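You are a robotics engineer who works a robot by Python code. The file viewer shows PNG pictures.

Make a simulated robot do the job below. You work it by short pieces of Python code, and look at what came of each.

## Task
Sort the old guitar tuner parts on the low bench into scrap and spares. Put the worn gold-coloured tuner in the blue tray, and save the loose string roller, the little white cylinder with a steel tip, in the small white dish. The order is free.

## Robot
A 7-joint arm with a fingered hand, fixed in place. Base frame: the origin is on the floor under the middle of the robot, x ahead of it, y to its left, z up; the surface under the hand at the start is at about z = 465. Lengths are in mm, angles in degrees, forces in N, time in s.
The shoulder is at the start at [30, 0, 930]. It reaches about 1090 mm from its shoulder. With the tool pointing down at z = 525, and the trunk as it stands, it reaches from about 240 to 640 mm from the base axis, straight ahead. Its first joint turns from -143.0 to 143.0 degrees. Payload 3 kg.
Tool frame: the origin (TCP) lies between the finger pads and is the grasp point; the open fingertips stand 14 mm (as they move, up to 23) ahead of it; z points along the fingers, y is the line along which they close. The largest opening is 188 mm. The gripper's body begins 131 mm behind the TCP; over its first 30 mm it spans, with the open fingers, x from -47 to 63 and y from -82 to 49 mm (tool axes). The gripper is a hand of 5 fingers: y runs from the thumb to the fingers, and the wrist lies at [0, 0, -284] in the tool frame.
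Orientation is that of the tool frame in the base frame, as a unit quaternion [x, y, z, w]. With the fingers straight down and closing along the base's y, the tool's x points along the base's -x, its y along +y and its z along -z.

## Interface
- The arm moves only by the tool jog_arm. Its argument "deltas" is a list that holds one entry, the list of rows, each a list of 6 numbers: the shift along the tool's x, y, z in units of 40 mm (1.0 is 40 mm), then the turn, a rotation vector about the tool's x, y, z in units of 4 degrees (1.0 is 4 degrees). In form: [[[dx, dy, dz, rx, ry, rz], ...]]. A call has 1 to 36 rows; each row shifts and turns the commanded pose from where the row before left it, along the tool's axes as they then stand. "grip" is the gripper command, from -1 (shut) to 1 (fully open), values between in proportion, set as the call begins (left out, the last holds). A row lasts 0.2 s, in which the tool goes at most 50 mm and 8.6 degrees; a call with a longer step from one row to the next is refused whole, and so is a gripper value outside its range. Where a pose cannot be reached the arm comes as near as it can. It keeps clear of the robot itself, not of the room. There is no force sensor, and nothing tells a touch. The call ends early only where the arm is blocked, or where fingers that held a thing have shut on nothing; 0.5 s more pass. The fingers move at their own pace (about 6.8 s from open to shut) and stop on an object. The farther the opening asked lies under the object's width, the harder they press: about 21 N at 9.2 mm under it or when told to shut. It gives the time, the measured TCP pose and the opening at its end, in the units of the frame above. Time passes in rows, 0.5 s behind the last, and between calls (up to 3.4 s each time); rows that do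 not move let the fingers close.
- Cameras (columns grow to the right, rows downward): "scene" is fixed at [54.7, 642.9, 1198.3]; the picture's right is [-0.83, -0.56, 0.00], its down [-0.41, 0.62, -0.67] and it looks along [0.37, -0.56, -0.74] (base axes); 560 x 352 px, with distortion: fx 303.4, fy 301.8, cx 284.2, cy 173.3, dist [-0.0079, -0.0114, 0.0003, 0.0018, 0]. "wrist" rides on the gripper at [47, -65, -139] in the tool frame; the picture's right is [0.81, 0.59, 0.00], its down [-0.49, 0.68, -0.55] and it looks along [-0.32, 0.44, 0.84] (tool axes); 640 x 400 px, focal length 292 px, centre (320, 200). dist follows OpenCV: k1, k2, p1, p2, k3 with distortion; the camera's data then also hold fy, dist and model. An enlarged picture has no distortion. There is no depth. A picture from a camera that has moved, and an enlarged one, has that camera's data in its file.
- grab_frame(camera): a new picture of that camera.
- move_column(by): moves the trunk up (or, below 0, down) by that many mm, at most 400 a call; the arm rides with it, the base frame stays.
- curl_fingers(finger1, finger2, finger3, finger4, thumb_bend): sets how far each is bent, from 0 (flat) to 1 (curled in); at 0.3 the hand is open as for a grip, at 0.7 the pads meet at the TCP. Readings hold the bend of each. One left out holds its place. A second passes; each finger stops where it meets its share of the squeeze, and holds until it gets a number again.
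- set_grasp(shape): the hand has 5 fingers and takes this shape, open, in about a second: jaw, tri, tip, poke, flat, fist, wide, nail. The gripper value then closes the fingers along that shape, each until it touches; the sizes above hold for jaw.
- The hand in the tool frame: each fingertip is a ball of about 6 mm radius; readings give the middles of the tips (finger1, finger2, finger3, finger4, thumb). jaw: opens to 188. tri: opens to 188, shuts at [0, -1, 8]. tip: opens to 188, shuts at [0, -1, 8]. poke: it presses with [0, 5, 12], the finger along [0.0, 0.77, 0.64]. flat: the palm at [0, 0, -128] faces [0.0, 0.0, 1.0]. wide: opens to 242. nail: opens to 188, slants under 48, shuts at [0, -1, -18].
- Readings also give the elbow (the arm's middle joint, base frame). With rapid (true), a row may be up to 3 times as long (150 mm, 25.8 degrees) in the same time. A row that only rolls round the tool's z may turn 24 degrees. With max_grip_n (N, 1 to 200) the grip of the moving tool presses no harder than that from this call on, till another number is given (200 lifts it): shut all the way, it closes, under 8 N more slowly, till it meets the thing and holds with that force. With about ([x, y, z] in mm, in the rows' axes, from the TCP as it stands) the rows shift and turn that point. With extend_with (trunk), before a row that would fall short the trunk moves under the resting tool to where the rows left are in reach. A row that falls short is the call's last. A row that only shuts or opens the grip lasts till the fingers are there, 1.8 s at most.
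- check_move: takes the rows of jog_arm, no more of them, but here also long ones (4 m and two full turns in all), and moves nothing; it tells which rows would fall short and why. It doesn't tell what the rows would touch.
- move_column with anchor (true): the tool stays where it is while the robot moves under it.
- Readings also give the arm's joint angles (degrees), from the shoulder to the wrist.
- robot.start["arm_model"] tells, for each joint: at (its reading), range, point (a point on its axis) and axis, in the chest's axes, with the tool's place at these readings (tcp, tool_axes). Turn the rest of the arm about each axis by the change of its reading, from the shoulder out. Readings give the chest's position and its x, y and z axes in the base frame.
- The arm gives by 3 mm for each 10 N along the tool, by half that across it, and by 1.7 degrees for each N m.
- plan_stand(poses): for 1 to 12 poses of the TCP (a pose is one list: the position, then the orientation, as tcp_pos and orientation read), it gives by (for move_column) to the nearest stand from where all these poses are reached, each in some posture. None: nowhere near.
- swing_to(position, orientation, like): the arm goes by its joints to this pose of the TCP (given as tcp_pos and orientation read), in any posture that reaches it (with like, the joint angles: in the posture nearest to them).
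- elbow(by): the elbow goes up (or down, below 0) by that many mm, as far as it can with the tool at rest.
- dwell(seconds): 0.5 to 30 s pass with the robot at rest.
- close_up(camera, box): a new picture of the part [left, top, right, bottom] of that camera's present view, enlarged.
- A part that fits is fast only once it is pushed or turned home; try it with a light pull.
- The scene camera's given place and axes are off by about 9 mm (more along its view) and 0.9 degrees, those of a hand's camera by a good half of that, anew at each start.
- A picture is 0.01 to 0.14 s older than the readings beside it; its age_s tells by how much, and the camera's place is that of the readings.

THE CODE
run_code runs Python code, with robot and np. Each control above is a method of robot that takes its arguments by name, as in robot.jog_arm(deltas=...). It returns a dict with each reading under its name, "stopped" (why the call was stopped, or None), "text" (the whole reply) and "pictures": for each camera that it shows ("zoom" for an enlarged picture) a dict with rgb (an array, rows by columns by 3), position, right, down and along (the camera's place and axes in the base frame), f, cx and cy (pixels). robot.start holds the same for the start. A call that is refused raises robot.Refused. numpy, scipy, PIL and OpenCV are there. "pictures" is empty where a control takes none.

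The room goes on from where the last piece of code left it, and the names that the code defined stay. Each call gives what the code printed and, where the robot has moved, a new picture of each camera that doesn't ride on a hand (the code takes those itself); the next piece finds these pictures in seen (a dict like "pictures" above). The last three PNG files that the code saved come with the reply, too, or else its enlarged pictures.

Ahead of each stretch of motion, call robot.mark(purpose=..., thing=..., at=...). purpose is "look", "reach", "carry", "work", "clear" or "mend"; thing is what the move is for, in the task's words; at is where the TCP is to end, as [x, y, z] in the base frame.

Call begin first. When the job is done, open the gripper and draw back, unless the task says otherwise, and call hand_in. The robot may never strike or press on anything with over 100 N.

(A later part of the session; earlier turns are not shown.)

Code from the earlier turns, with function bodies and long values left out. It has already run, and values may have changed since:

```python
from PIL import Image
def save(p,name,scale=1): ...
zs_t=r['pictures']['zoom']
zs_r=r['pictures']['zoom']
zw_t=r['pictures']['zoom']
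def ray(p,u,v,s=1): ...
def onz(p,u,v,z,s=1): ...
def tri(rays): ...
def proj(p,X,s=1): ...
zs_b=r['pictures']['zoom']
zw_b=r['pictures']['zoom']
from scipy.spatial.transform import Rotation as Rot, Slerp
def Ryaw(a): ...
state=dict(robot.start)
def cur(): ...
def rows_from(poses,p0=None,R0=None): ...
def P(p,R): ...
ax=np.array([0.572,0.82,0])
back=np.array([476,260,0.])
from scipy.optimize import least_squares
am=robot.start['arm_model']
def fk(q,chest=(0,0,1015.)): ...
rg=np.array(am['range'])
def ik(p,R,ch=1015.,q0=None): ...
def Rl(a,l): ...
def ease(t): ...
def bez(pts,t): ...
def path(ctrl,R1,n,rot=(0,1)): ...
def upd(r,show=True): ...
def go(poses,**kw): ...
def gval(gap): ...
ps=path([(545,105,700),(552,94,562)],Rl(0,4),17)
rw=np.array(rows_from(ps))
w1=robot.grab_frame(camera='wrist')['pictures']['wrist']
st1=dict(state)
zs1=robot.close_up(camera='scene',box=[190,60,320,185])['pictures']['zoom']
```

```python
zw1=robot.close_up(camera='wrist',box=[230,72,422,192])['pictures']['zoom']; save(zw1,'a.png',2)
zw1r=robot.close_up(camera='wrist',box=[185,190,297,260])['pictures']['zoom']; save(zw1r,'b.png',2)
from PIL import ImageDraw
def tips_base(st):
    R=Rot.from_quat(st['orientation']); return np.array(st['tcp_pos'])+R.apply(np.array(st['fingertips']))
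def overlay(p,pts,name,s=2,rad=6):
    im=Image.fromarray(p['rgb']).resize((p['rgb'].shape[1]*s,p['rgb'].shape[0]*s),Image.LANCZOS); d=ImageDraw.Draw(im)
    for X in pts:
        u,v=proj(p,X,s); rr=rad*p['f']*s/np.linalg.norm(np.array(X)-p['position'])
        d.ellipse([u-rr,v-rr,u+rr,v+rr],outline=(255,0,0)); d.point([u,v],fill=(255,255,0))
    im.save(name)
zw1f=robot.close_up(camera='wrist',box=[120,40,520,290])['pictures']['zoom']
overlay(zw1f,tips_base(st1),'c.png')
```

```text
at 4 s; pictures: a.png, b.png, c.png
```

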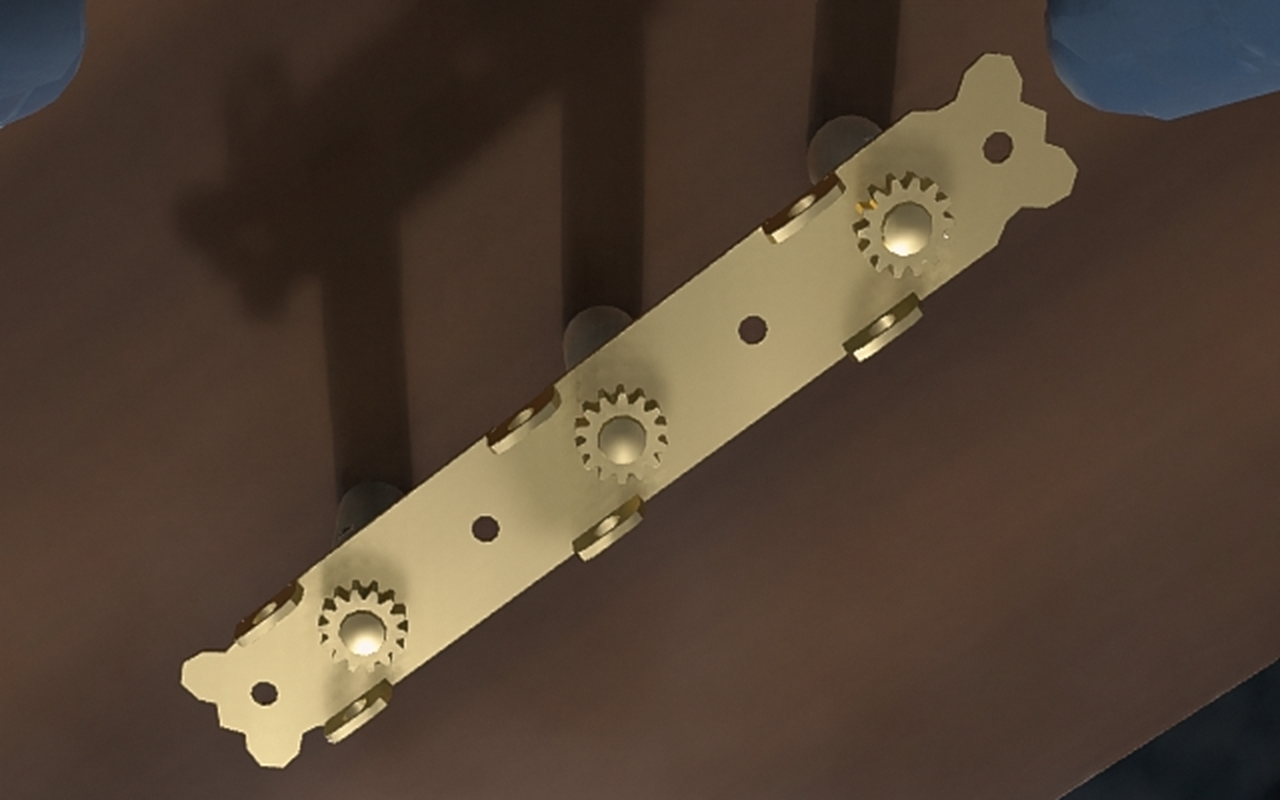

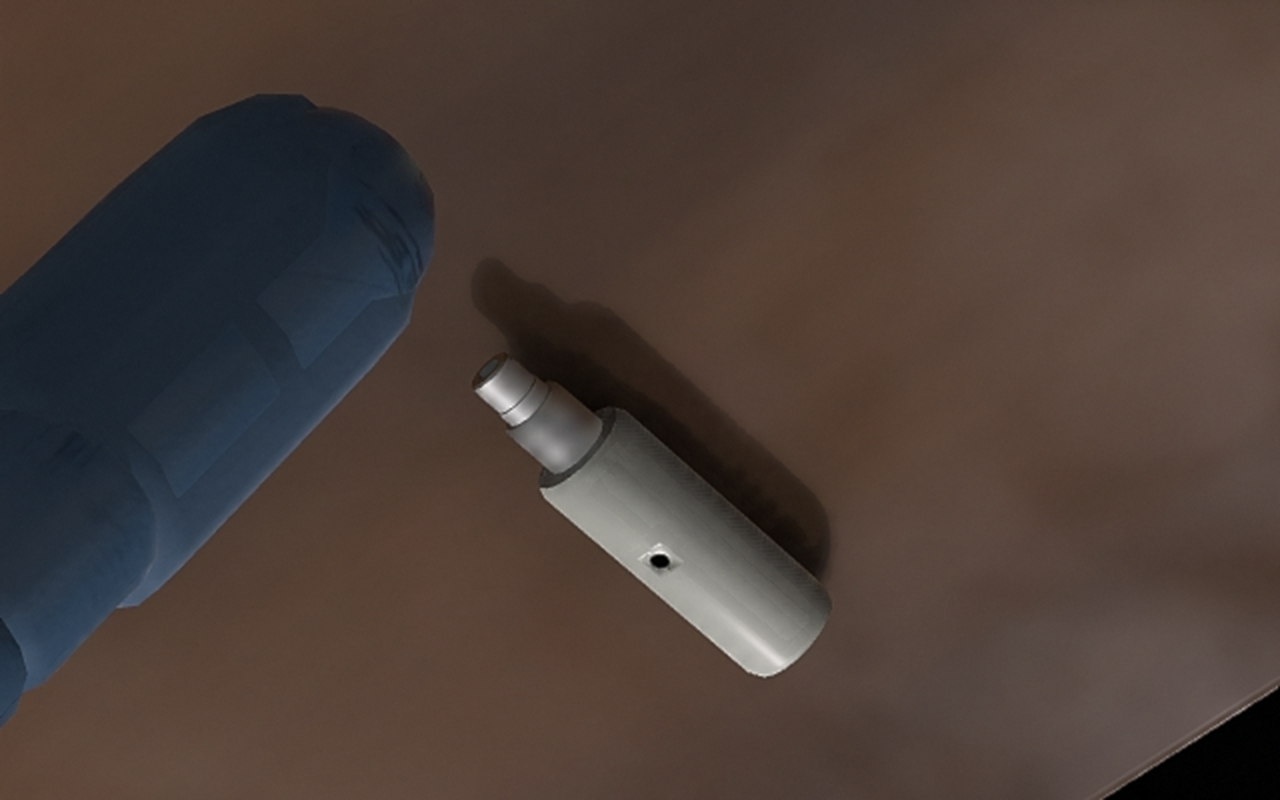

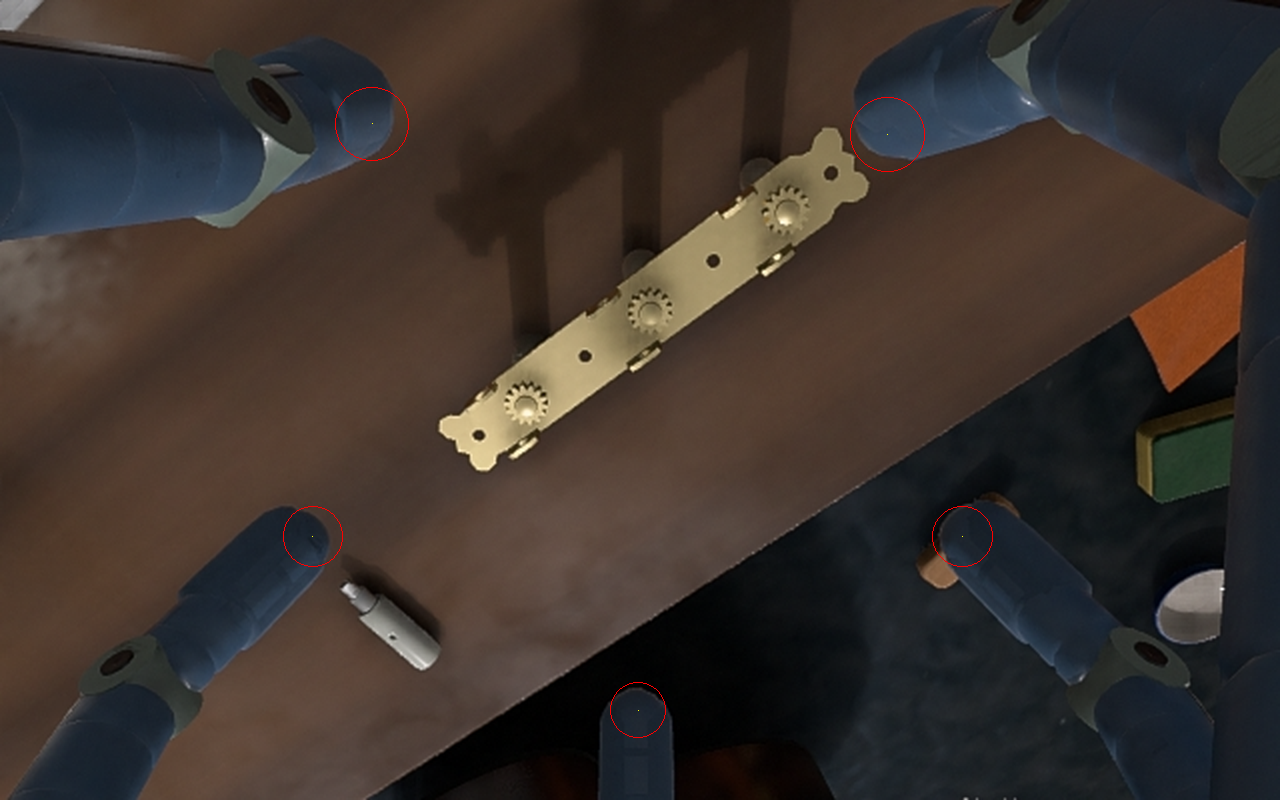

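```python
obs=[] # (name, cam, pic, u, v, scale, sigma_deg)
def add(pic,cam,d,s=2,sig=0.08):
    for k,uv in d.items(): obs.append((k,cam,{a:b for a,b in pic.items() if a!='rgb'},uv[0],uv[1],s,sig))
add(zs_t,'s',dict(H1=(343,416),H2=(432,333),H3=(533,239),H4=(622,156),G1=(377,371),G2=(481,272),G3=(581,180),B1=(392,490),B2=(493,393),B3=(591,300)),sig=0.03)
add(zw_t,'w',dict(H1=(717,640),H2=(587,489),H3=(421,296),G1=(660,586),G2=(500,400),G3=(325,198),B1=(714,551),B2=(566,378),B3=(408,189)),sig=0.06)
add(zw1,'w',dict(H1=(997,147),H2=(752,329),H3=(485,528),H4=(264,693),G1=(907,229),G2=(622,439),G3=(362,633),B1=(848,156),B2=(602,344),B3=(374,518)))
add(zs_r,'s',dict(Rt=(653,449),Rh=(514,361),Rs=(586,421),Re=(418,345)),sig=0.03)
add(zw1r,'w',dict(Rt=(490,371),Rh=(659,561),Rs=(579,449),Re=(793,638)))
add(zs_b,'s',dict(Tbl=(704,66),Tfl=(243,187),Tfr=(272,424)),sig=0.15)
add(zw_b,'w',dict(Tbl=(368,148),Tfl=(443,762),Tfr=(848,753)),sig=0.2)
fix=[] # known base points seen in wrist pics
for X,uv in zip(tips_base(st1),[(892,122),(968,533),(637,715),(299,537),(357,118)]): fix.append((X,'w',{a:b for a,b in zw1f.items() if a!='rgb'},uv[0],uv[1],2,0.5))
def corr(p,e):
    M=np.c_[p['right'],p['down'],p['along']]; M2=M@Rot.from_rotvec(np.radians(e[3:6])).as_matrix()
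    q=dict(p); q['position']=p['position']+M@e[:3]; q['right'],q['down'],q['along']=M2.T; return q
def bundle():
    names=sorted({o[0] for o in obs}); keys=sorted({tuple(o[2]['position']) for o in obs if o[1]=='w'})
    X0=np.array([tri([ray(o[2],o[3],o[4],o[5]) for o in obs if o[0]==n])[0] for n in names]); nk=len(keys)
    def f(x):
        E={'s':x[:6],'w':x[6:12]}; K=x[12:12+6*nk].reshape(-1,6); X=x[12+6*nk:].reshape(-1,3); res=[]
        def rr(p,Xp,u,v,s,sig):
            o,d=ray(p,u,v,s); w=Xp-o; w/=np.linalg.norm(w); return np.degrees(np.cross(d,w))/sig
        for n,c,p,u,v,s,sig in obs:
            q=corr(p,E[c])
            if c=='w': q=corr(q,K[keys.index(tuple(p['position']))])
            res.append(rr(q,X[names.index(n)],u,v,s,sig))
        for Xp,c,p,u,v,s,sig in fix: res.append(rr(corr(p,E[c]),Xp,u,v,s,sig))
        res+= [E['s']/[5,5,8,.5,.5,.5],E['w']/[3,3,4,.3,.3,.3],(K/[.4,.4,.4,.1,.1,.1]).ravel()]
        return np.concatenate(res)
    s=least_squares(f,np.r_[np.zeros(12+6*nk),X0.ravel()])
    cov=np.linalg.inv(s.jac.T@s.jac); sd=np.sqrt(np.diag(cov))
    pts=dict(zip(names,s.x[12+6*nk:].reshape(-1,3)))
    print('cost',s.cost,'scene',s.x[:6].round(2).tolist(),'wrist',s.x[6:12].round(2).tolist())
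    for n,d in zip(names,sd[12+6*nk:].reshape(-1,3)): print(n,pts[n],d)
    return s.x[:6],s.x[6:12],pts
Es,Ew,pts=bundle()
# finger shape from the scene picture: finger2's joints in its radial plane
p,R=cur(); q=corr(zs1,Es)
def inplane(q,uv,ang,s=2):
    p,R=cur(); e=R.apply([np.cos(np.radians(ang)),np.sin(np.radians(ang)),0]); z=R.apply([0,0,1]); n=np.cross(e,z)
    o,d=ray(q,*uv,s); X=o+d*((p-o)@n)/(d@n); return np.array([(X-p)@e,(X-p)@z])
for uv in [(452,226),(390,311),(398,384),(431,430)]: print('f2',inplane(q,uv,54))
for uv in [(610,250),(657,362),(640,425),(640,475)]: print('th',inplane(q,uv,-90))
```

```text
cost 4.5564129596543985 scene [1.06, -0.08, 6.23, -0.19, -0.36, -0.27] wrist [0.62, 0.06, 4.1, -0.1, 0.14, 0.41]
B1 [551.3 138.3 467.4] [1.  0.8 2.7]
B2 [551.7 103.  467.2] [1.1 0.8 2.9]
B3 [551.9  67.5 466.9] [1.2 1.  3.1]
G1 [551.2 138.  503.2] [1.  0.7 2.6]
G2 [551.  103.1 504. ] [1.1 0.8 2.8]
G3 [551.4  67.9 503.6] [1.2 1.  2.9]
H1 [551.1 149.6 499.5] [1.  0.8 2.5]
H2 [551.2 120.  499.6] [1.1 0.8 2.7]
H3 [551.5  84.9 499.2] [1.1 0.9 2.9]
H4 [551.7  53.2 499.3] [1.3 1.4 3.3]
Re [609.4 -21.  469.1] [3.5 4.  6.1]
Rh [593.5 -20.1 474.7] [3.  3.7 5.6]
Rs [583.  -20.2 470.1] [2.5 3.3 5.1]
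Rt [572.6 -19.6 471.1] [2.2 3.  4.8]
Tbl [533.5 219.4 556.3] [2.1 1.5 4.4]
Tfl [668.  410.2 555.2] [3.7 2.7 4.6]
Tfr [544.1 493.1 558.4] [2.8 3.1 4.3]
f2 [  44.1 -123.7]
f2 [ 81.2 -71.2]
f2 [ 81.6 -23.1]
f2 [66.   8.9]
th [  46.8 -128.2]
th [ 76.7 -72.5]
th [ 65.9 -26.3]
th [66.   8.6]
at 4 s; pictures: none, as the robot has not moved
```

```python
qb=corr(zw_b,Ew)
C={nm:onz(qb,*uv,556,2) for nm,uv in dict(bl=(364,141),br=(901,126),fl=(441,766),fr=(850,757)).items()}
print(C, 'lip',onz(qb,392,166,548,2),onz(qb,872,151,548,2))
back=(C['bl']+C['br'])/2; front=(C['fl']+C['fr'])/2; ax=(front-back)/np.linalg.norm(front-back); lat=np.array([ax[1],-ax[0],0]); back[2]=0
yawT=np.degrees(np.arctan2(lat[1],lat[0])); print(back,yawT,np.linalg.norm(C['bl']-C['br']),np.linalg.norm(C['fl']-C['fr']))
pT=back+ax*112+lat*5+[0,0,498]
sq=[((551.3,98,498),Rl(0,6)),((551,98,620),Rl(0,6))]+[(pT+[0,0,dz],Rl(yawT,6)) for dz in (124,80,40,20,10,0)]
print(pT,robot.check_move(deltas=[rows_from(sq)])['text'].split('\n')[0][:110])
robot.mark(purpose='reach',thing='worn gold-coloured tuner',at=[551.3,98,498])
r=go(path([(551.3,98,530),(551.3,98,498)],Rl(0.3,6),8))
w2=robot.grab_frame(camera='wrist')['pictures']['wrist']; save(w2,'a.png',2); st2=dict(state)
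zw2=robot.close_up(camera='wrist',box=[176,100,464,280])['pictures']['zoom']; save(zw2,'b.png',2)
zs2=robot.close_up(camera='scene',box=[215,115,295,180])['pictures']['zoom']; save(zs2,'c.png',2)
```

```text
{'bl': array([533.8, 217.1, 556. ]), 'br': array([412.2, 301.4, 556. ]), 'fl': array([670. , 410.6, 556. ]), 'fr': array([545.8, 497.1, 556. ])} lip [535.1 228.6 548. ] [422.6 306.  548. ]
[473.  259.3   0. ] -34.73507680174166 147.98396921821004 151.27434673646462
[540.9 348.5 498. ] every row is in reach
time: 5.9
tcp_pos: [551.8, 97.9, 499.7]
orientation: [0.704, 0.708, 0.034, -0.035]
finger_gap: 116.5
shape: jaw
bend: [0.45, 0.45, 0.45, 0.45, 0.45]
fingertips: [[60.6, -20.2, 7.5], [38.3, 52.5, 7.9], [-37.7, 52.7, 7.2], [-61.2, -19.6, 7.9], [0.2, -65.7, 8.1]]
joint angles: [-18.4, 31.7, 8.1, 12.2, 12.0, 12.2, -7.8]
elbow: [446.9, 64.3, 987.8]
joints allow a turn about the tool's z of: [190.0, -190.0]
trunk travel left (down, up): [-38.0, 452.0]
chest position: [-0.2, -0.6, 1015.1]
chest axes: [[1.0, 0.0, 0.0], [0.0, 1.0, 0.0], [0.0, 0.0, 1.0]]
at 6 s; pictures: scene, a.png, b.png, c.png
```

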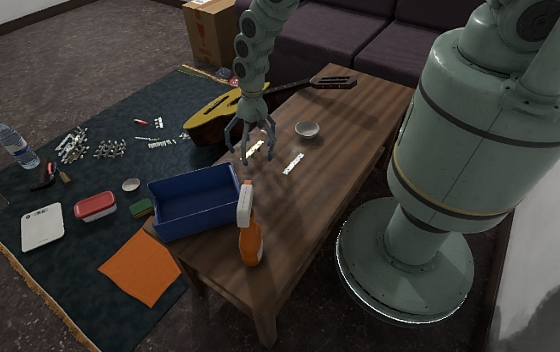

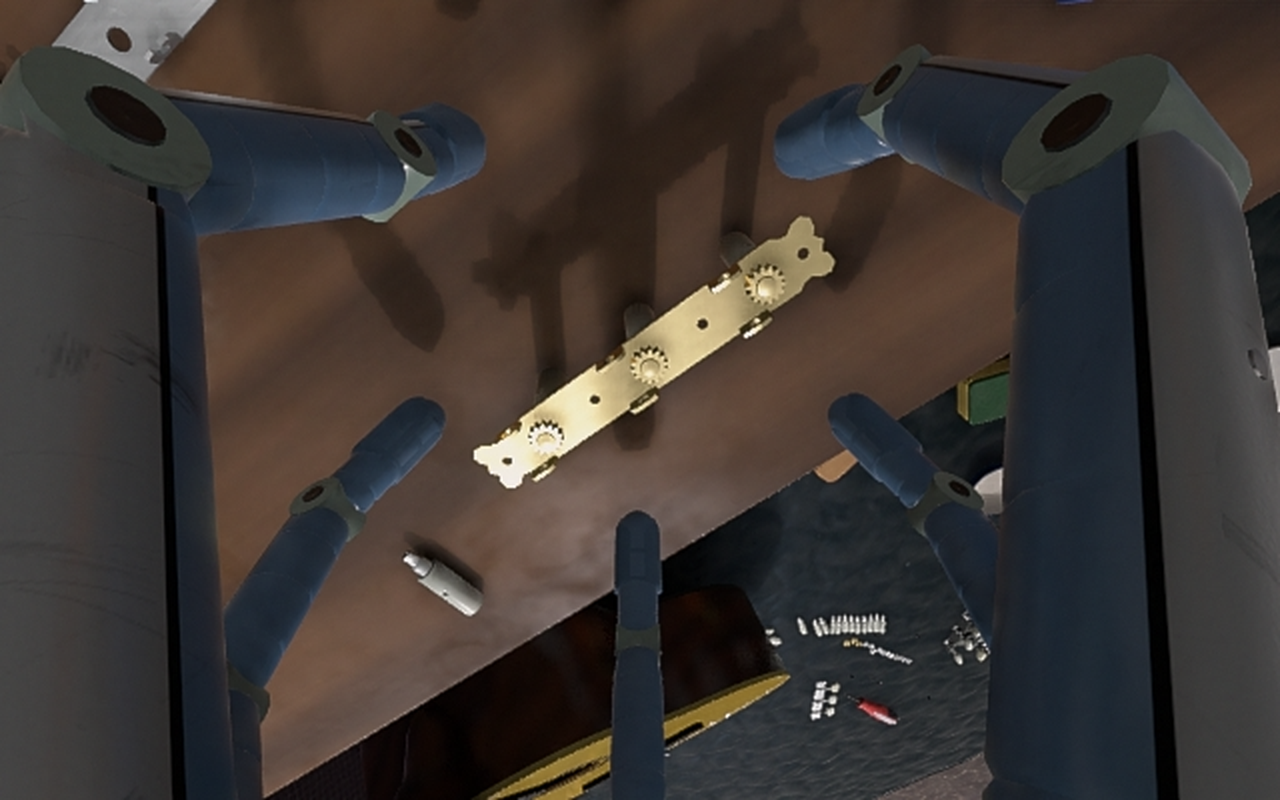

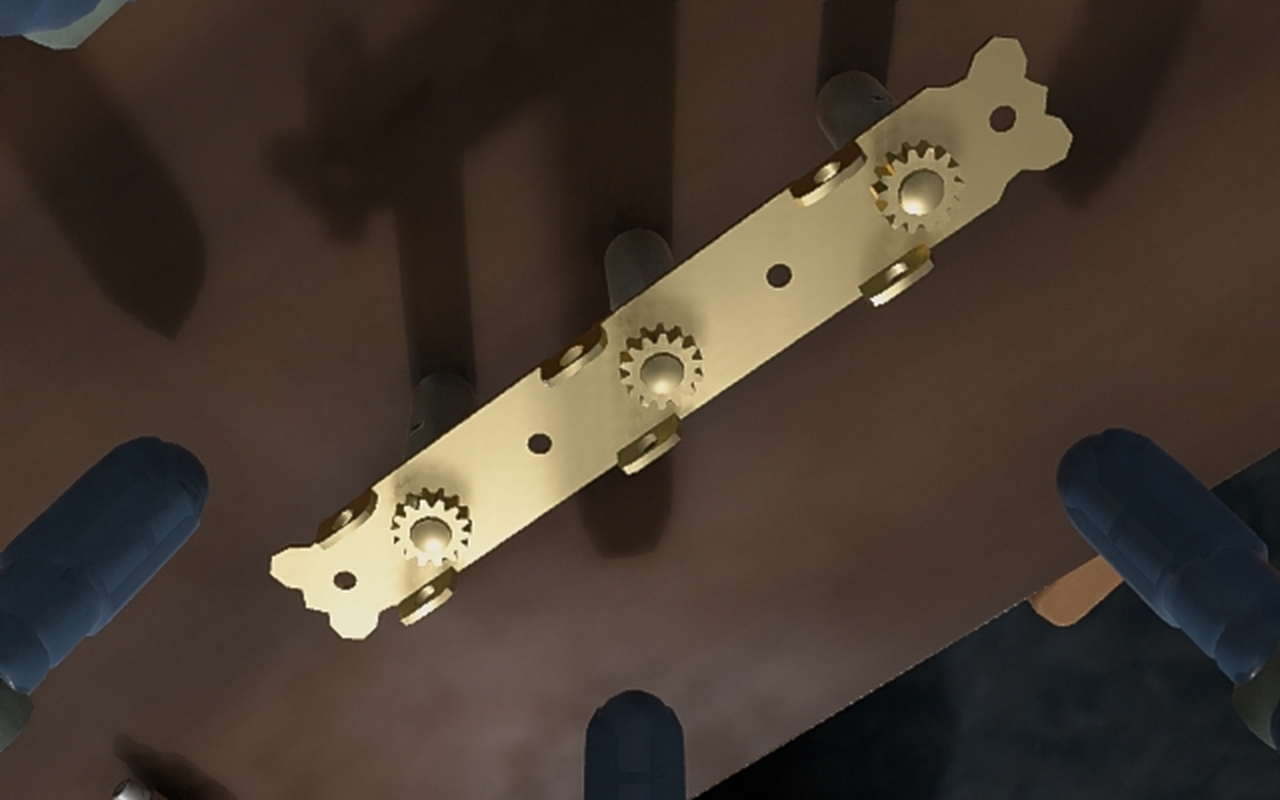

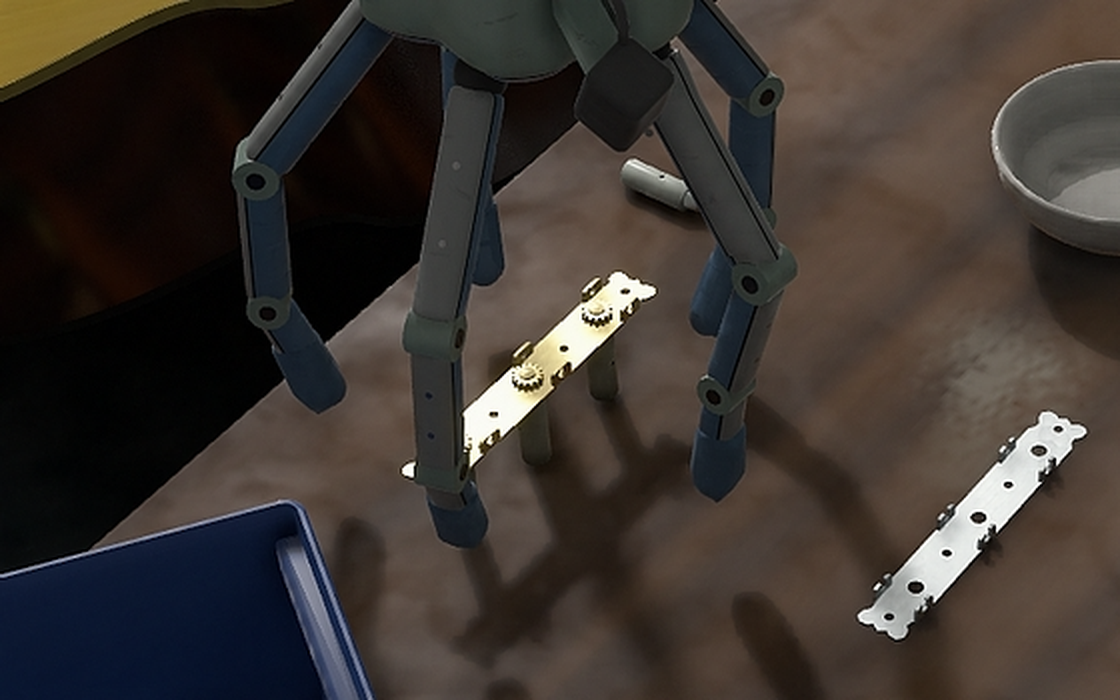

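```python
add(zw2,'w',dict(H1=(1002,118),H2=(778,275),H3=(539,443),H4=(345,580),G1=(921,191),G2=(662,373),G3=(430,536),B1=(855,107),B2=(639,262),B3=(443,402)))
zw2r=robot.close_up(camera='wrist',box=[165,257,277,327])['pictures']['zoom']; save(zw2r,'a.png',2)
Es,Ew,pts=bundle()
p,R=cur()
for k in ('H1','H2','H3','H4','G2','B2'): print(k,R.inv().apply(pts[k]-p))
q=corr(zw2,Ew)
for uv in [(700,251),(760,362),(541,369),(602,323),(617,466),(680,418),(1005,37),(1072,140),(272,568),(355,639)]: print(uv,R.inv().apply(onz(q,*uv,pts['H2'][2],2)-p))
```

```text
cost 11.134890594320073 scene [2.07, -0.58, 10.45, -0.15, -0.46, -0.27] wrist [0.37, 0.34, 4.33, -0.06, 0.17, 0.43]
B1 [550.9 139.  470.2] [0.9 0.7 2.2]
B2 [551.3 103.7 469.6] [0.9 0.7 2.3]
B3 [551.3  68.5 469.5] [1.  0.9 2.4]
G1 [550.6 138.6 505.1] [0.9 0.7 2. ]
G2 [550.5 103.8 506. ] [0.9 0.7 2.1]
G3 [550.8  69.  505.8] [1.  0.9 2.2]
H1 [550.5 150.1 501.6] [0.9 0.7 2. ]
H2 [550.7 120.6 501.5] [0.9 0.7 2.1]
H3 [550.9  85.7 501.4] [1.  0.8 2.2]
H4 [550.9  54.6 502. ] [1.1 1.1 2.4]
Re [607.  -17.3 473.7] [2.9 3.3 4.9]
Rh [591.6 -16.7 479. ] [2.4 3.  4.4]
Rs [581.5 -17.1 474. ] [2.1 2.7 4. ]
Rt [571.3 -16.7 474.7] [1.8 2.5 3.8]
Tbl [533.1 219.5 558.1] [2.1 1.4 4.2]
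Tfl [666.6 409.2 557.2] [3.6 2.6 4.4]
Tfr [543.3 491.6 560.4] [2.7 2.9 4.1]
H1 [52.1 -1.   3.2]
H2 [22.8 -1.   0.4]
H3 [-11.9  -0.9  -2.9]
H4 [-42.8  -1.1  -6.5]
G2 [ 6.5 -1.3 -5.7]
B2 [ 2.9 -0.4 30.5]
(700, 251) [18.1 -8.9 -0.1]
(760, 362) [15.7  7.  -0.3]
(541, 369) [-5.  -8.5 -2.3]
(602, 323) [ 4.1 -8.7 -1.4]
(617, 466) [-6.   7.7 -2.5]
(680, 418) [ 3.9  7.2 -1.5]
(1005, 37) [57.2 -8.3  3.8]
(1072, 140) [57.9  6.2  3.8]
(272, 568) [-48.2  -7.9  -6.6]
(355, 639) [-48.    6.9  -6.6]
at 6 s; pictures: a.png
```

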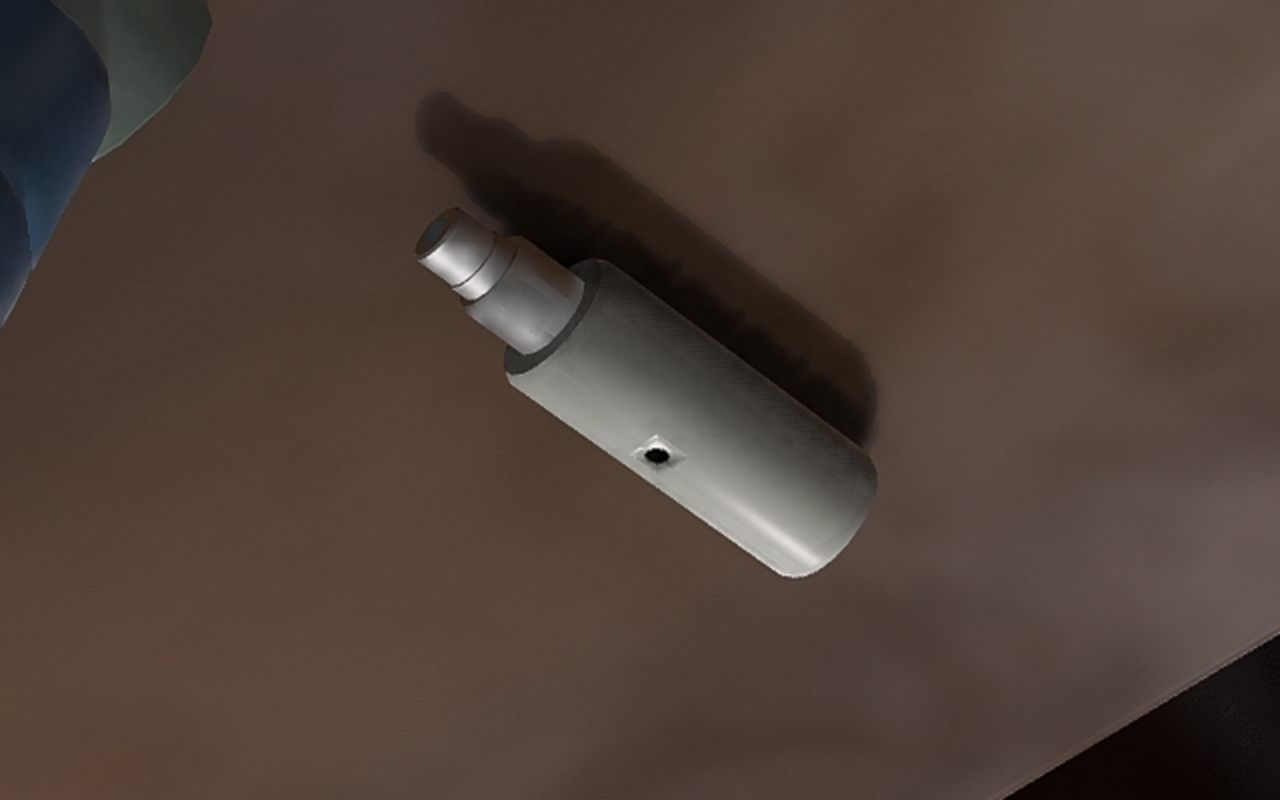

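```python
add(zw2r,'w',dict(Rt=(436,234),Rh=(656,455),Rs=(551,318),Re=(828,520)))
robot.mark(purpose='reach',thing='worn gold-coloured tuner',at=[551.8,98,499.5])
r=upd(robot.curl_fingers(finger1=0.485,finger4=0.485,finger2=0.63,finger3=0.63,thumb_bend=0.63))
r=upd(robot.curl_fingers(finger2=0.71,finger3=0.71,thumb_bend=0.71))
w3=robot.grab_frame(camera='wrist'); print(w3['text'])
zw3=robot.close_up(camera='wrist',box=[176,100,464,280])['pictures']['zoom']; save(zw3,'b.png',2)
zs3=robot.close_up(camera='scene',box=[215,115,295,180])['pictures']['zoom']; save(zs3,'c.png',2)
```

```text
time: 7.1
tcp_pos: [551.8, 97.9, 499.7]
orientation: [0.705, 0.708, 0.034, -0.035]
finger_gap: 43.8
shape: fingers
bend: [0.48, 0.55, 0.55, 0.48, 0.58]
fingertips: [[55.8, -18.4, 7.6], [25.0, 33.8, 8.1], [-25.0, 33.8, 8.6], [-55.4, -17.8, 7.1], [0.5, -37.0, 8.8]]
joint angles: [-18.4, 31.7, 8.1, 12.2, 12.0, 12.2, -7.8]
elbow: [446.9, 64.3, 987.8]
trunk travel left (down, up): [-38.0, 452.0]
chest position: [-0.2, -0.6, 1015.0]
chest axes: [[1.0, 0.0, 0.0], [0.0, 1.0, 0.0], [0.0, 0.0, 1.0]]
time: 8.4
tcp_pos: [551.8, 97.9, 499.7]
orientation: [0.704, 0.708, 0.034, -0.035]
finger_gap: 41.4
shape: fingers
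bend: [0.48, 0.63, 0.63, 0.48, 0.69]
fingertips: [[55.8, -18.4, 7.6], [12.1, 16.7, 9.1], [-13.3, 17.7, 9.3], [-55.4, -17.8, 7.1], [-0.4, -8.6, 8.1]]
joint angles: [-18.4, 31.7, 8.1, 12.2, 12.0, 12.2, -7.8]
elbow: [446.9, 64.3, 987.8]
trunk travel left (down, up): [-38.0, 452.0]
chest position: [-0.2, -0.6, 1015.0]
chest axes: [[1.0, 0.0, 0.0], [0.0, 1.0, 0.0], [0.0, 0.0, 1.0]]
taken
at 8 s; pictures: scene, b.png, c.png
```

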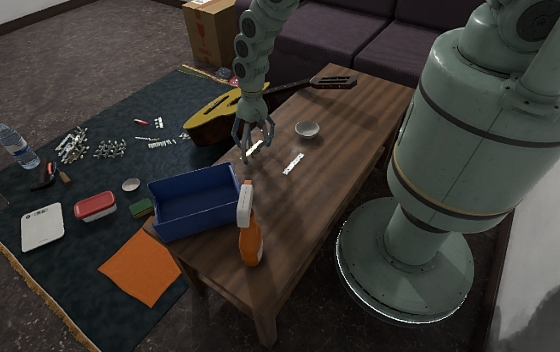

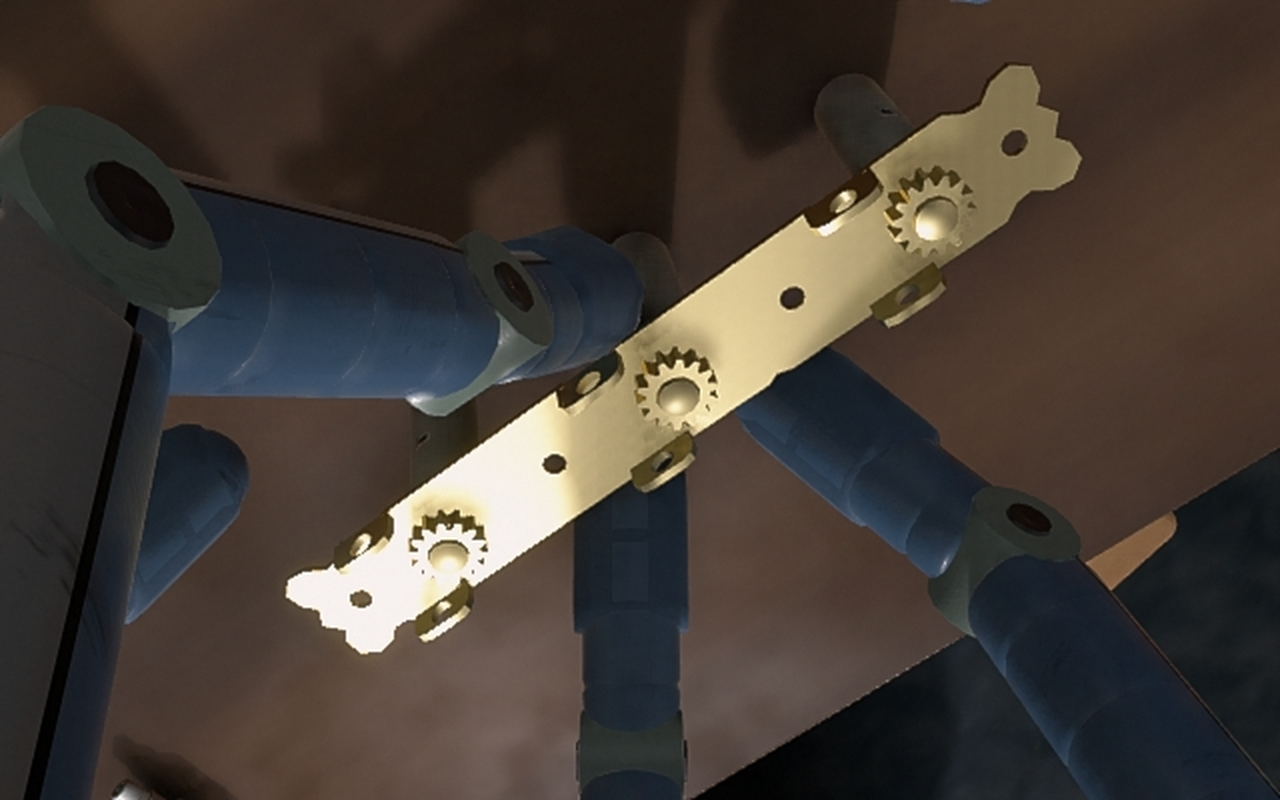

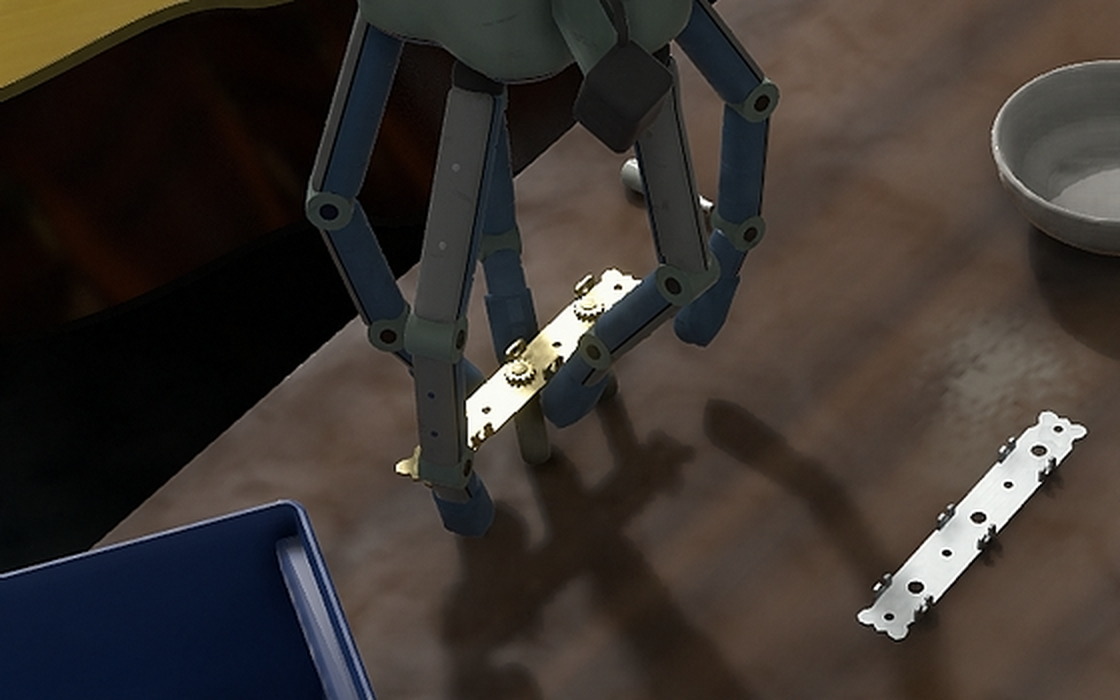

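```python
robot.mark(purpose='carry',thing='worn gold-coloured tuner',at=[541,349,502])
r=go(path([(551.8,99,550)],cur()[1],6))
st4=dict(state)
zw4=robot.close_up(camera='wrist',box=[176,100,464,280])['pictures']['zoom']; save(zw4,'b.png',2)
zs4=robot.close_up(camera='scene',box=[205,95,295,170])['pictures']['zoom']; save(zs4,'c.png',2)
```

```text
time: 10.2
tcp_pos: [550.8, 98.9, 549.0]
orientation: [0.704, 0.708, 0.034, -0.035]
finger_gap: 42.6
shape: fingers
bend: [0.48, 0.66, 0.68, 0.48, 0.7]
fingertips: [[55.8, -18.4, 7.6], [7.8, 12.3, 9.1], [-6.6, 8.8, 8.4], [-55.4, -17.8, 7.1], [-0.4, -4.2, 5.3]]
joint angles: [-18.7, 28.5, 9.0, 14.5, 7.3, 12.2, -5.5]
elbow: [444.9, 56.8, 1039.3]
joints allow a turn about the tool's z of: [190.0, -200.0]
trunk travel left (down, up): [-38.0, 452.0]
chest position: [-0.1, -0.6, 1015.0]
chest axes: [[1.0, 0.0, -0.0001], [0.0, 1.0, 0.0], [0.0001, 0.0, 1.0]]
at 10 s; pictures: scene, b.png, c.png
```

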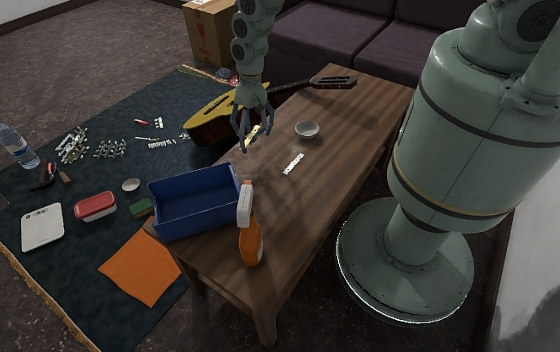

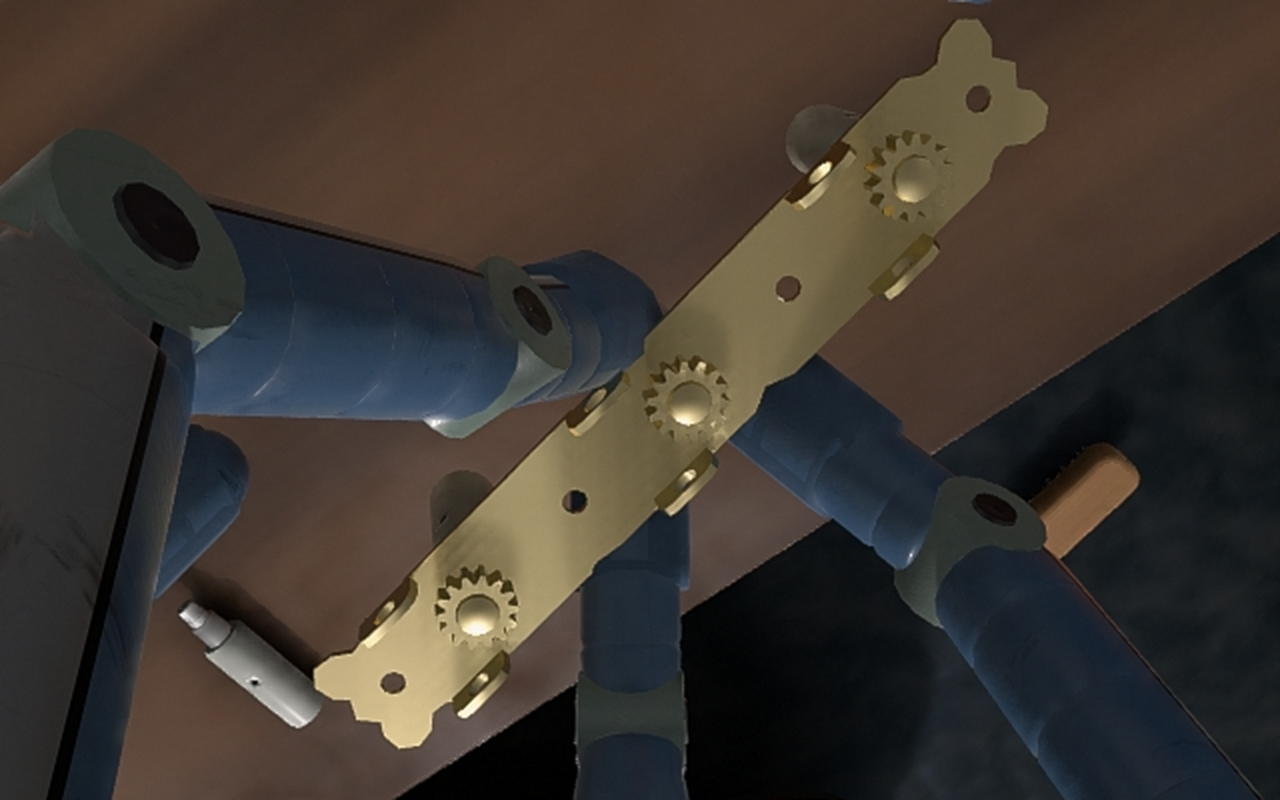

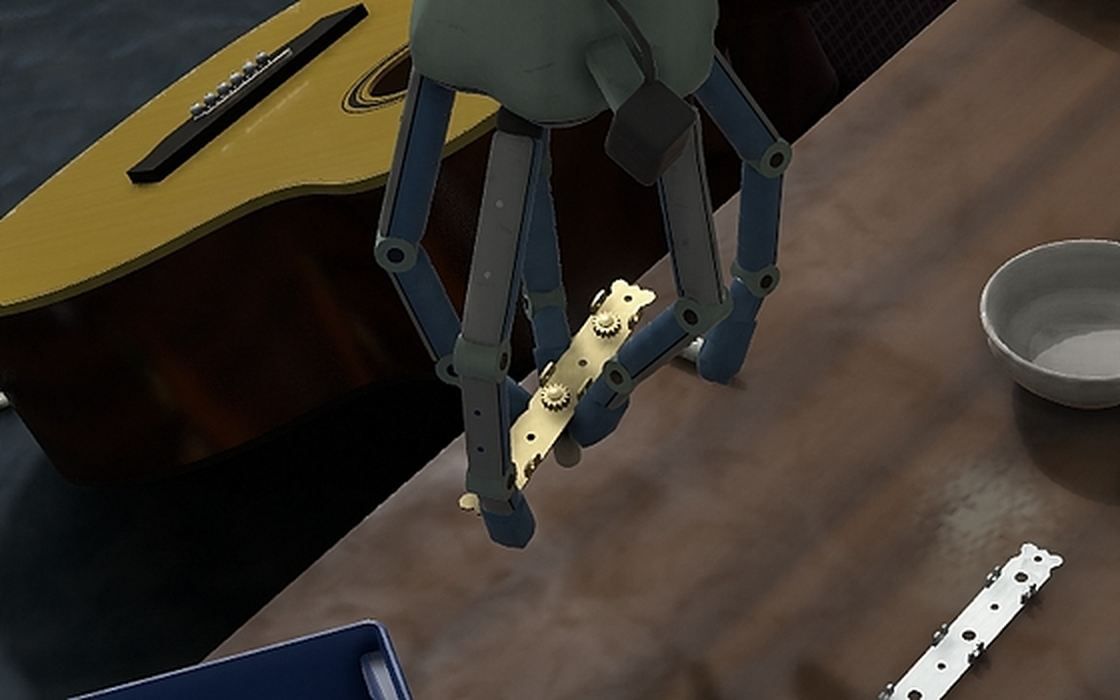

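```python
Es,Ew,pts=bundle()
c0=pts['B2'].copy()
model={k:pts[k]-c0 for k in ('H1','H2','H3','H4','G1','G2','G3','B1','B2','B3')}
def pose_fit(views,x0):
    def f(x):
        Rm=Rot.from_rotvec(np.radians(x[3:])); res=[]
        for q,d,w in views:
            for k,uv in d.items():
                o,dd=ray(q,*uv,2); res.append(w*np.cross(x[:3]+Rm.apply(model[k])-o,dd))
        return np.concatenate(res)
    s=least_squares(f,x0); return s.x,np.sqrt(np.mean(s.fun**2))
vw=(corr(zw4,Ew),dict(H1=(978,98),H2=(788,288),H3=(574,501),H4=(393,682),G1=(915,179),G2=(690,403),G3=(478,615),B1=(822,140),B3=(462,499)),1)
vs=(corr(zs4,Es),dict(H2=(530,437),H3=(583,363),H4=(627,298),G2=(555,393),G3=(607,320),B2=(568,454)),0.4)
p,R=cur()
for V in ([vw],[vw,vs]):
    x,e=pose_fit(V,np.r_[c0+[0,0,55],0,0,0]); print(x,e)
Rm=Rot.from_rotvec(np.radians(x[3:])); 
R_ot=R.inv()*Rm; p_ot=R.inv().apply(x[:3]-p)
for k in model: print(k,x[:3]+Rm.apply(model[k]),p_ot+R_ot.apply(model[k]))
q=corr(zs4,Es)
for uv in [(395,255),(452,370)]: print('f2',inplane(q,uv,54))
```

```text
cost 11.363677350017964 scene [2.15, 0.06, 10.0, -0.1, -0.45, -0.3] wrist [0.3, 0.43, 4.34, -0.04, 0.18, 0.43]
B1 [550.9 139.  470.3] [0.9 0.7 2.2]
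B2 [551.2 103.7 469.8] [0.9 0.7 2.3]
B3 [551.2  68.6 469.8] [1.  0.9 2.3]
G1 [550.6 138.5 505.2] [0.9 0.6 2. ]
G2 [550.4 103.8 506.1] [0.9 0.7 2.1]
G3 [550.7  69.  506. ] [1.  0.9 2.1]
H1 [550.5 150.  501.6] [0.9 0.7 2. ]
H2 [550.6 120.6 501.7] [0.9 0.7 2.1]
H3 [550.8  85.8 501.6] [0.9 0.8 2.2]
H4 [550.8  54.7 502.2] [1.1 1.1 2.4]
Re [606.1 -16.4 475.2] [2.  2.3 3.2]
Rh [591.  -16.1 480. ] [1.7 2.2 3.1]
Rs [580.7 -16.2 475.4] [1.6 2.1 3. ]
Rt [570.9 -16.1 475.6] [1.4 2.  2.9]
Tbl [533.1 219.5 558. ] [2.1 1.4 4.2]
Tfl [666.7 409.3 557. ] [3.6 2.5 4.3]
Tfr [543.3 491.7 560.1] [2.7 2.9 3.9]
[558.3  97.2 525.5 -10.   -3.8   6.6] 0.0615530273548567
[558.8  97.  524.  -10.2  -3.7   6.5] 0.2768028578439747
H1 [550.9 147.7 546.9] [48.3  0.3  6.9]
H2 [554.1 118.9 552.2] [20.2  3.4 -1.2]
H3 [558.   84.9 558.4] [-13.1   7.1 -10.8]
H4 [561.2  54.6 564.6] [-42.6  10.2 -19.9]
G1 [551.9 137.  552.4] [38.3  1.3  0.3]
G2 [555.3 103.2 559.6] [  5.3   4.6 -10.1]
G3 [559.4  69.2 565.8] [-27.9   8.4 -19.6]
B1 [554.7 131.5 518.1] [29.4  4.2 33.9]
B2 [558.8  97.  524. ] [-4.4  8.  24.7]
B3 [562.6  62.6 530.3] [-38.   11.6  15. ]
f2 [ 57.5 -61.3]
f2 [ 41.5 -15.6]
at 10 s; pictures: none, as the robot has not moved
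```

```python
cmd=[np.array([551.3,99.4,549.4]),cur()[1]]
RT=Rot.from_rotvec(np.radians(3.5)*ax)*Rl(yawT,11.5)
pT=back+ax*119+lat*(-2)+[0,0,500]
for k in ('B1','B2','B3','G2'): print(k,RT.apply(p_ot+R_ot.apply(model[k])))
print('tips',RT.apply(state['fingertips']))
ps=path([(551,99,650),(548,200,655),(pT[0],pT[1]-5,650),(pT[0],pT[1],596)],RT,14,rot=(0.1,0.95))
for p,R in ps: print(p,p+R.apply(p_ot+R_ot.apply(model['B1'])),p+R.apply(state['fingertips'][0]))
print(robot.check_move(deltas=[rows_from(ps+[(pT+[0,0,40],RT),(pT,RT),(pT-[0,0,8],RT)])])['text'])
```

```text
B1 [ 22.3  27.8 -27.6]
B2 [  5.7  -3.2 -25.5]
B3 [-11.1 -34.  -23. ]
G2 [ 6.1 -0.3 10.7]
tips [[ 17.1  56.5   4.8]
 [ 15.1   1.   -8.1]
 [  4.   -8.6 -10.1]
 [-45.6 -32.7 -16.9]
 [ -3.3   3.1  -5. ]]
[550.8  99.  553.8] [554.7 131.6 522.9] [532.1 155.2 551.7]
[550.8 100.3 567.1] [554.9 132.9 536.2] [532.3 156.5 565.1]
[550.6 105.9 586.8] [555.5 138.6 556.1] [533.6 162.7 585.1]
[550.2 120.6 608.5] [556.5 153.2 578. ] [535.7 178.  607.3]
[549.2 145.5 625.9] [557.4 178.1 595.8] [538.2 203.7 625.4]
[547.9 177.1 636.7] [558.2 209.4 607. ] [541. 236. 637.]
[546.4 211.6 641.8] [559.  243.5 612.6] [543.9 270.8 643. ]
[544.8 246.4 642.6] [559.8 277.7 613.7] [546.9 305.6 644.6]
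[543.1 279.7 639.7] [560.3 310.2 611.2] [549.7 338.6 642.5]
[541.6 309.7 633.5] [560.8 339.3 605.4] [552.1 367.9 637.1]
[540.4 334.2 624.2] [561.  363.  596.4] [554.  391.7 628.4]
[539.5 350.7 612.2] [561.3 378.9 584.5] [555.5 407.6 616.8]
[539.2 357.3 600.7] [561.5 385.2 573.1] [556.2 413.9 605.5]
[539.2 358.2 596. ] [561.5 386.  568.4] [556.3 414.7 600.8]
every row is in reach
fingertips at the last pose, as now bent (base frame): [[557.0, 415.0, 498.0], [555.0, 360.0, 485.0], [544.0, 349.0, 483.0], [494.0, 325.0, 475.0], [537.0, 362.0, 487.0]]
at 10 s; pictures: scene
```

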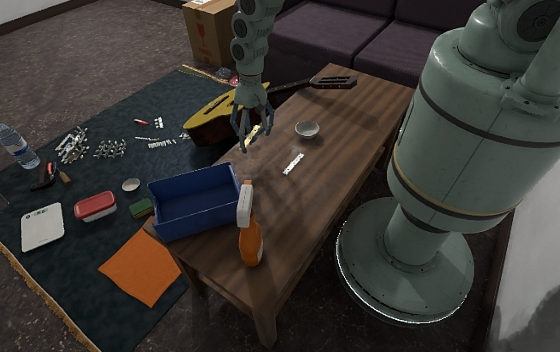

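```python
def go(poses,**kw):
    r=upd(robot.jog_arm(deltas=[rows_from(poses,cmd[0],cmd[1])],**kw))
    cmd[0],cmd[1]=np.array(poses[-1][0],float),poses[-1][1]
    p,R=cur(); print('err',p-cmd[0],np.degrees((R*cmd[1].inv()).as_rotvec()))
    return r
robot.mark(purpose='carry',thing='worn gold-coloured tuner',at=[float(v) for v in pT.round(1)])
r=go(ps); st5=dict(state)
w5=robot.grab_frame(camera='wrist')['pictures']['wrist']; save(w5,'a.png',2)
zw5=robot.close_up(camera='wrist',box=[176,100,464,280])['pictures']['zoom']; save(zw5,'b.png',2)
zs5=robot.close_up(camera='scene',box=[120,110,280,250])['pictures']['zoom']; save(zs5,'c.png',2)
```

```text
time: 13.9
tcp_pos: [539.4, 358.0, 596.7]
orientation: [0.881, 0.461, 0.076, -0.075]
finger_gap: 42.6
shape: fingers
bend: [0.48, 0.66, 0.68, 0.48, 0.7]
fingertips: [[55.8, -18.4, 7.6], [7.8, 12.3, 9.1], [-6.6, 8.8, 8.4], [-55.4, -17.8, 7.1], [-0.4, -4.2, 5.3]]
joint angles: [-34.0, 28.5, 2.6, 11.6, 12.5, 13.2, 54.6]
elbow: [398.0, 222.1, 1059.0]
joints allow a turn about the tool's z of: [120.0, -250.0]
trunk travel left (down, up): [-38.0, 452.0]
chest position: [-0.1, -0.6, 1015.0]
chest axes: [[1.0, 0.0, -0.0001], [0.0, 1.0, -0.0001], [0.0001, 0.0001, 1.0]]
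err [ 0.2 -0.2  0.7] [ 0.2 -0.1  0.3]
at 14 s; pictures: scene, a.png, b.png, c.png
```

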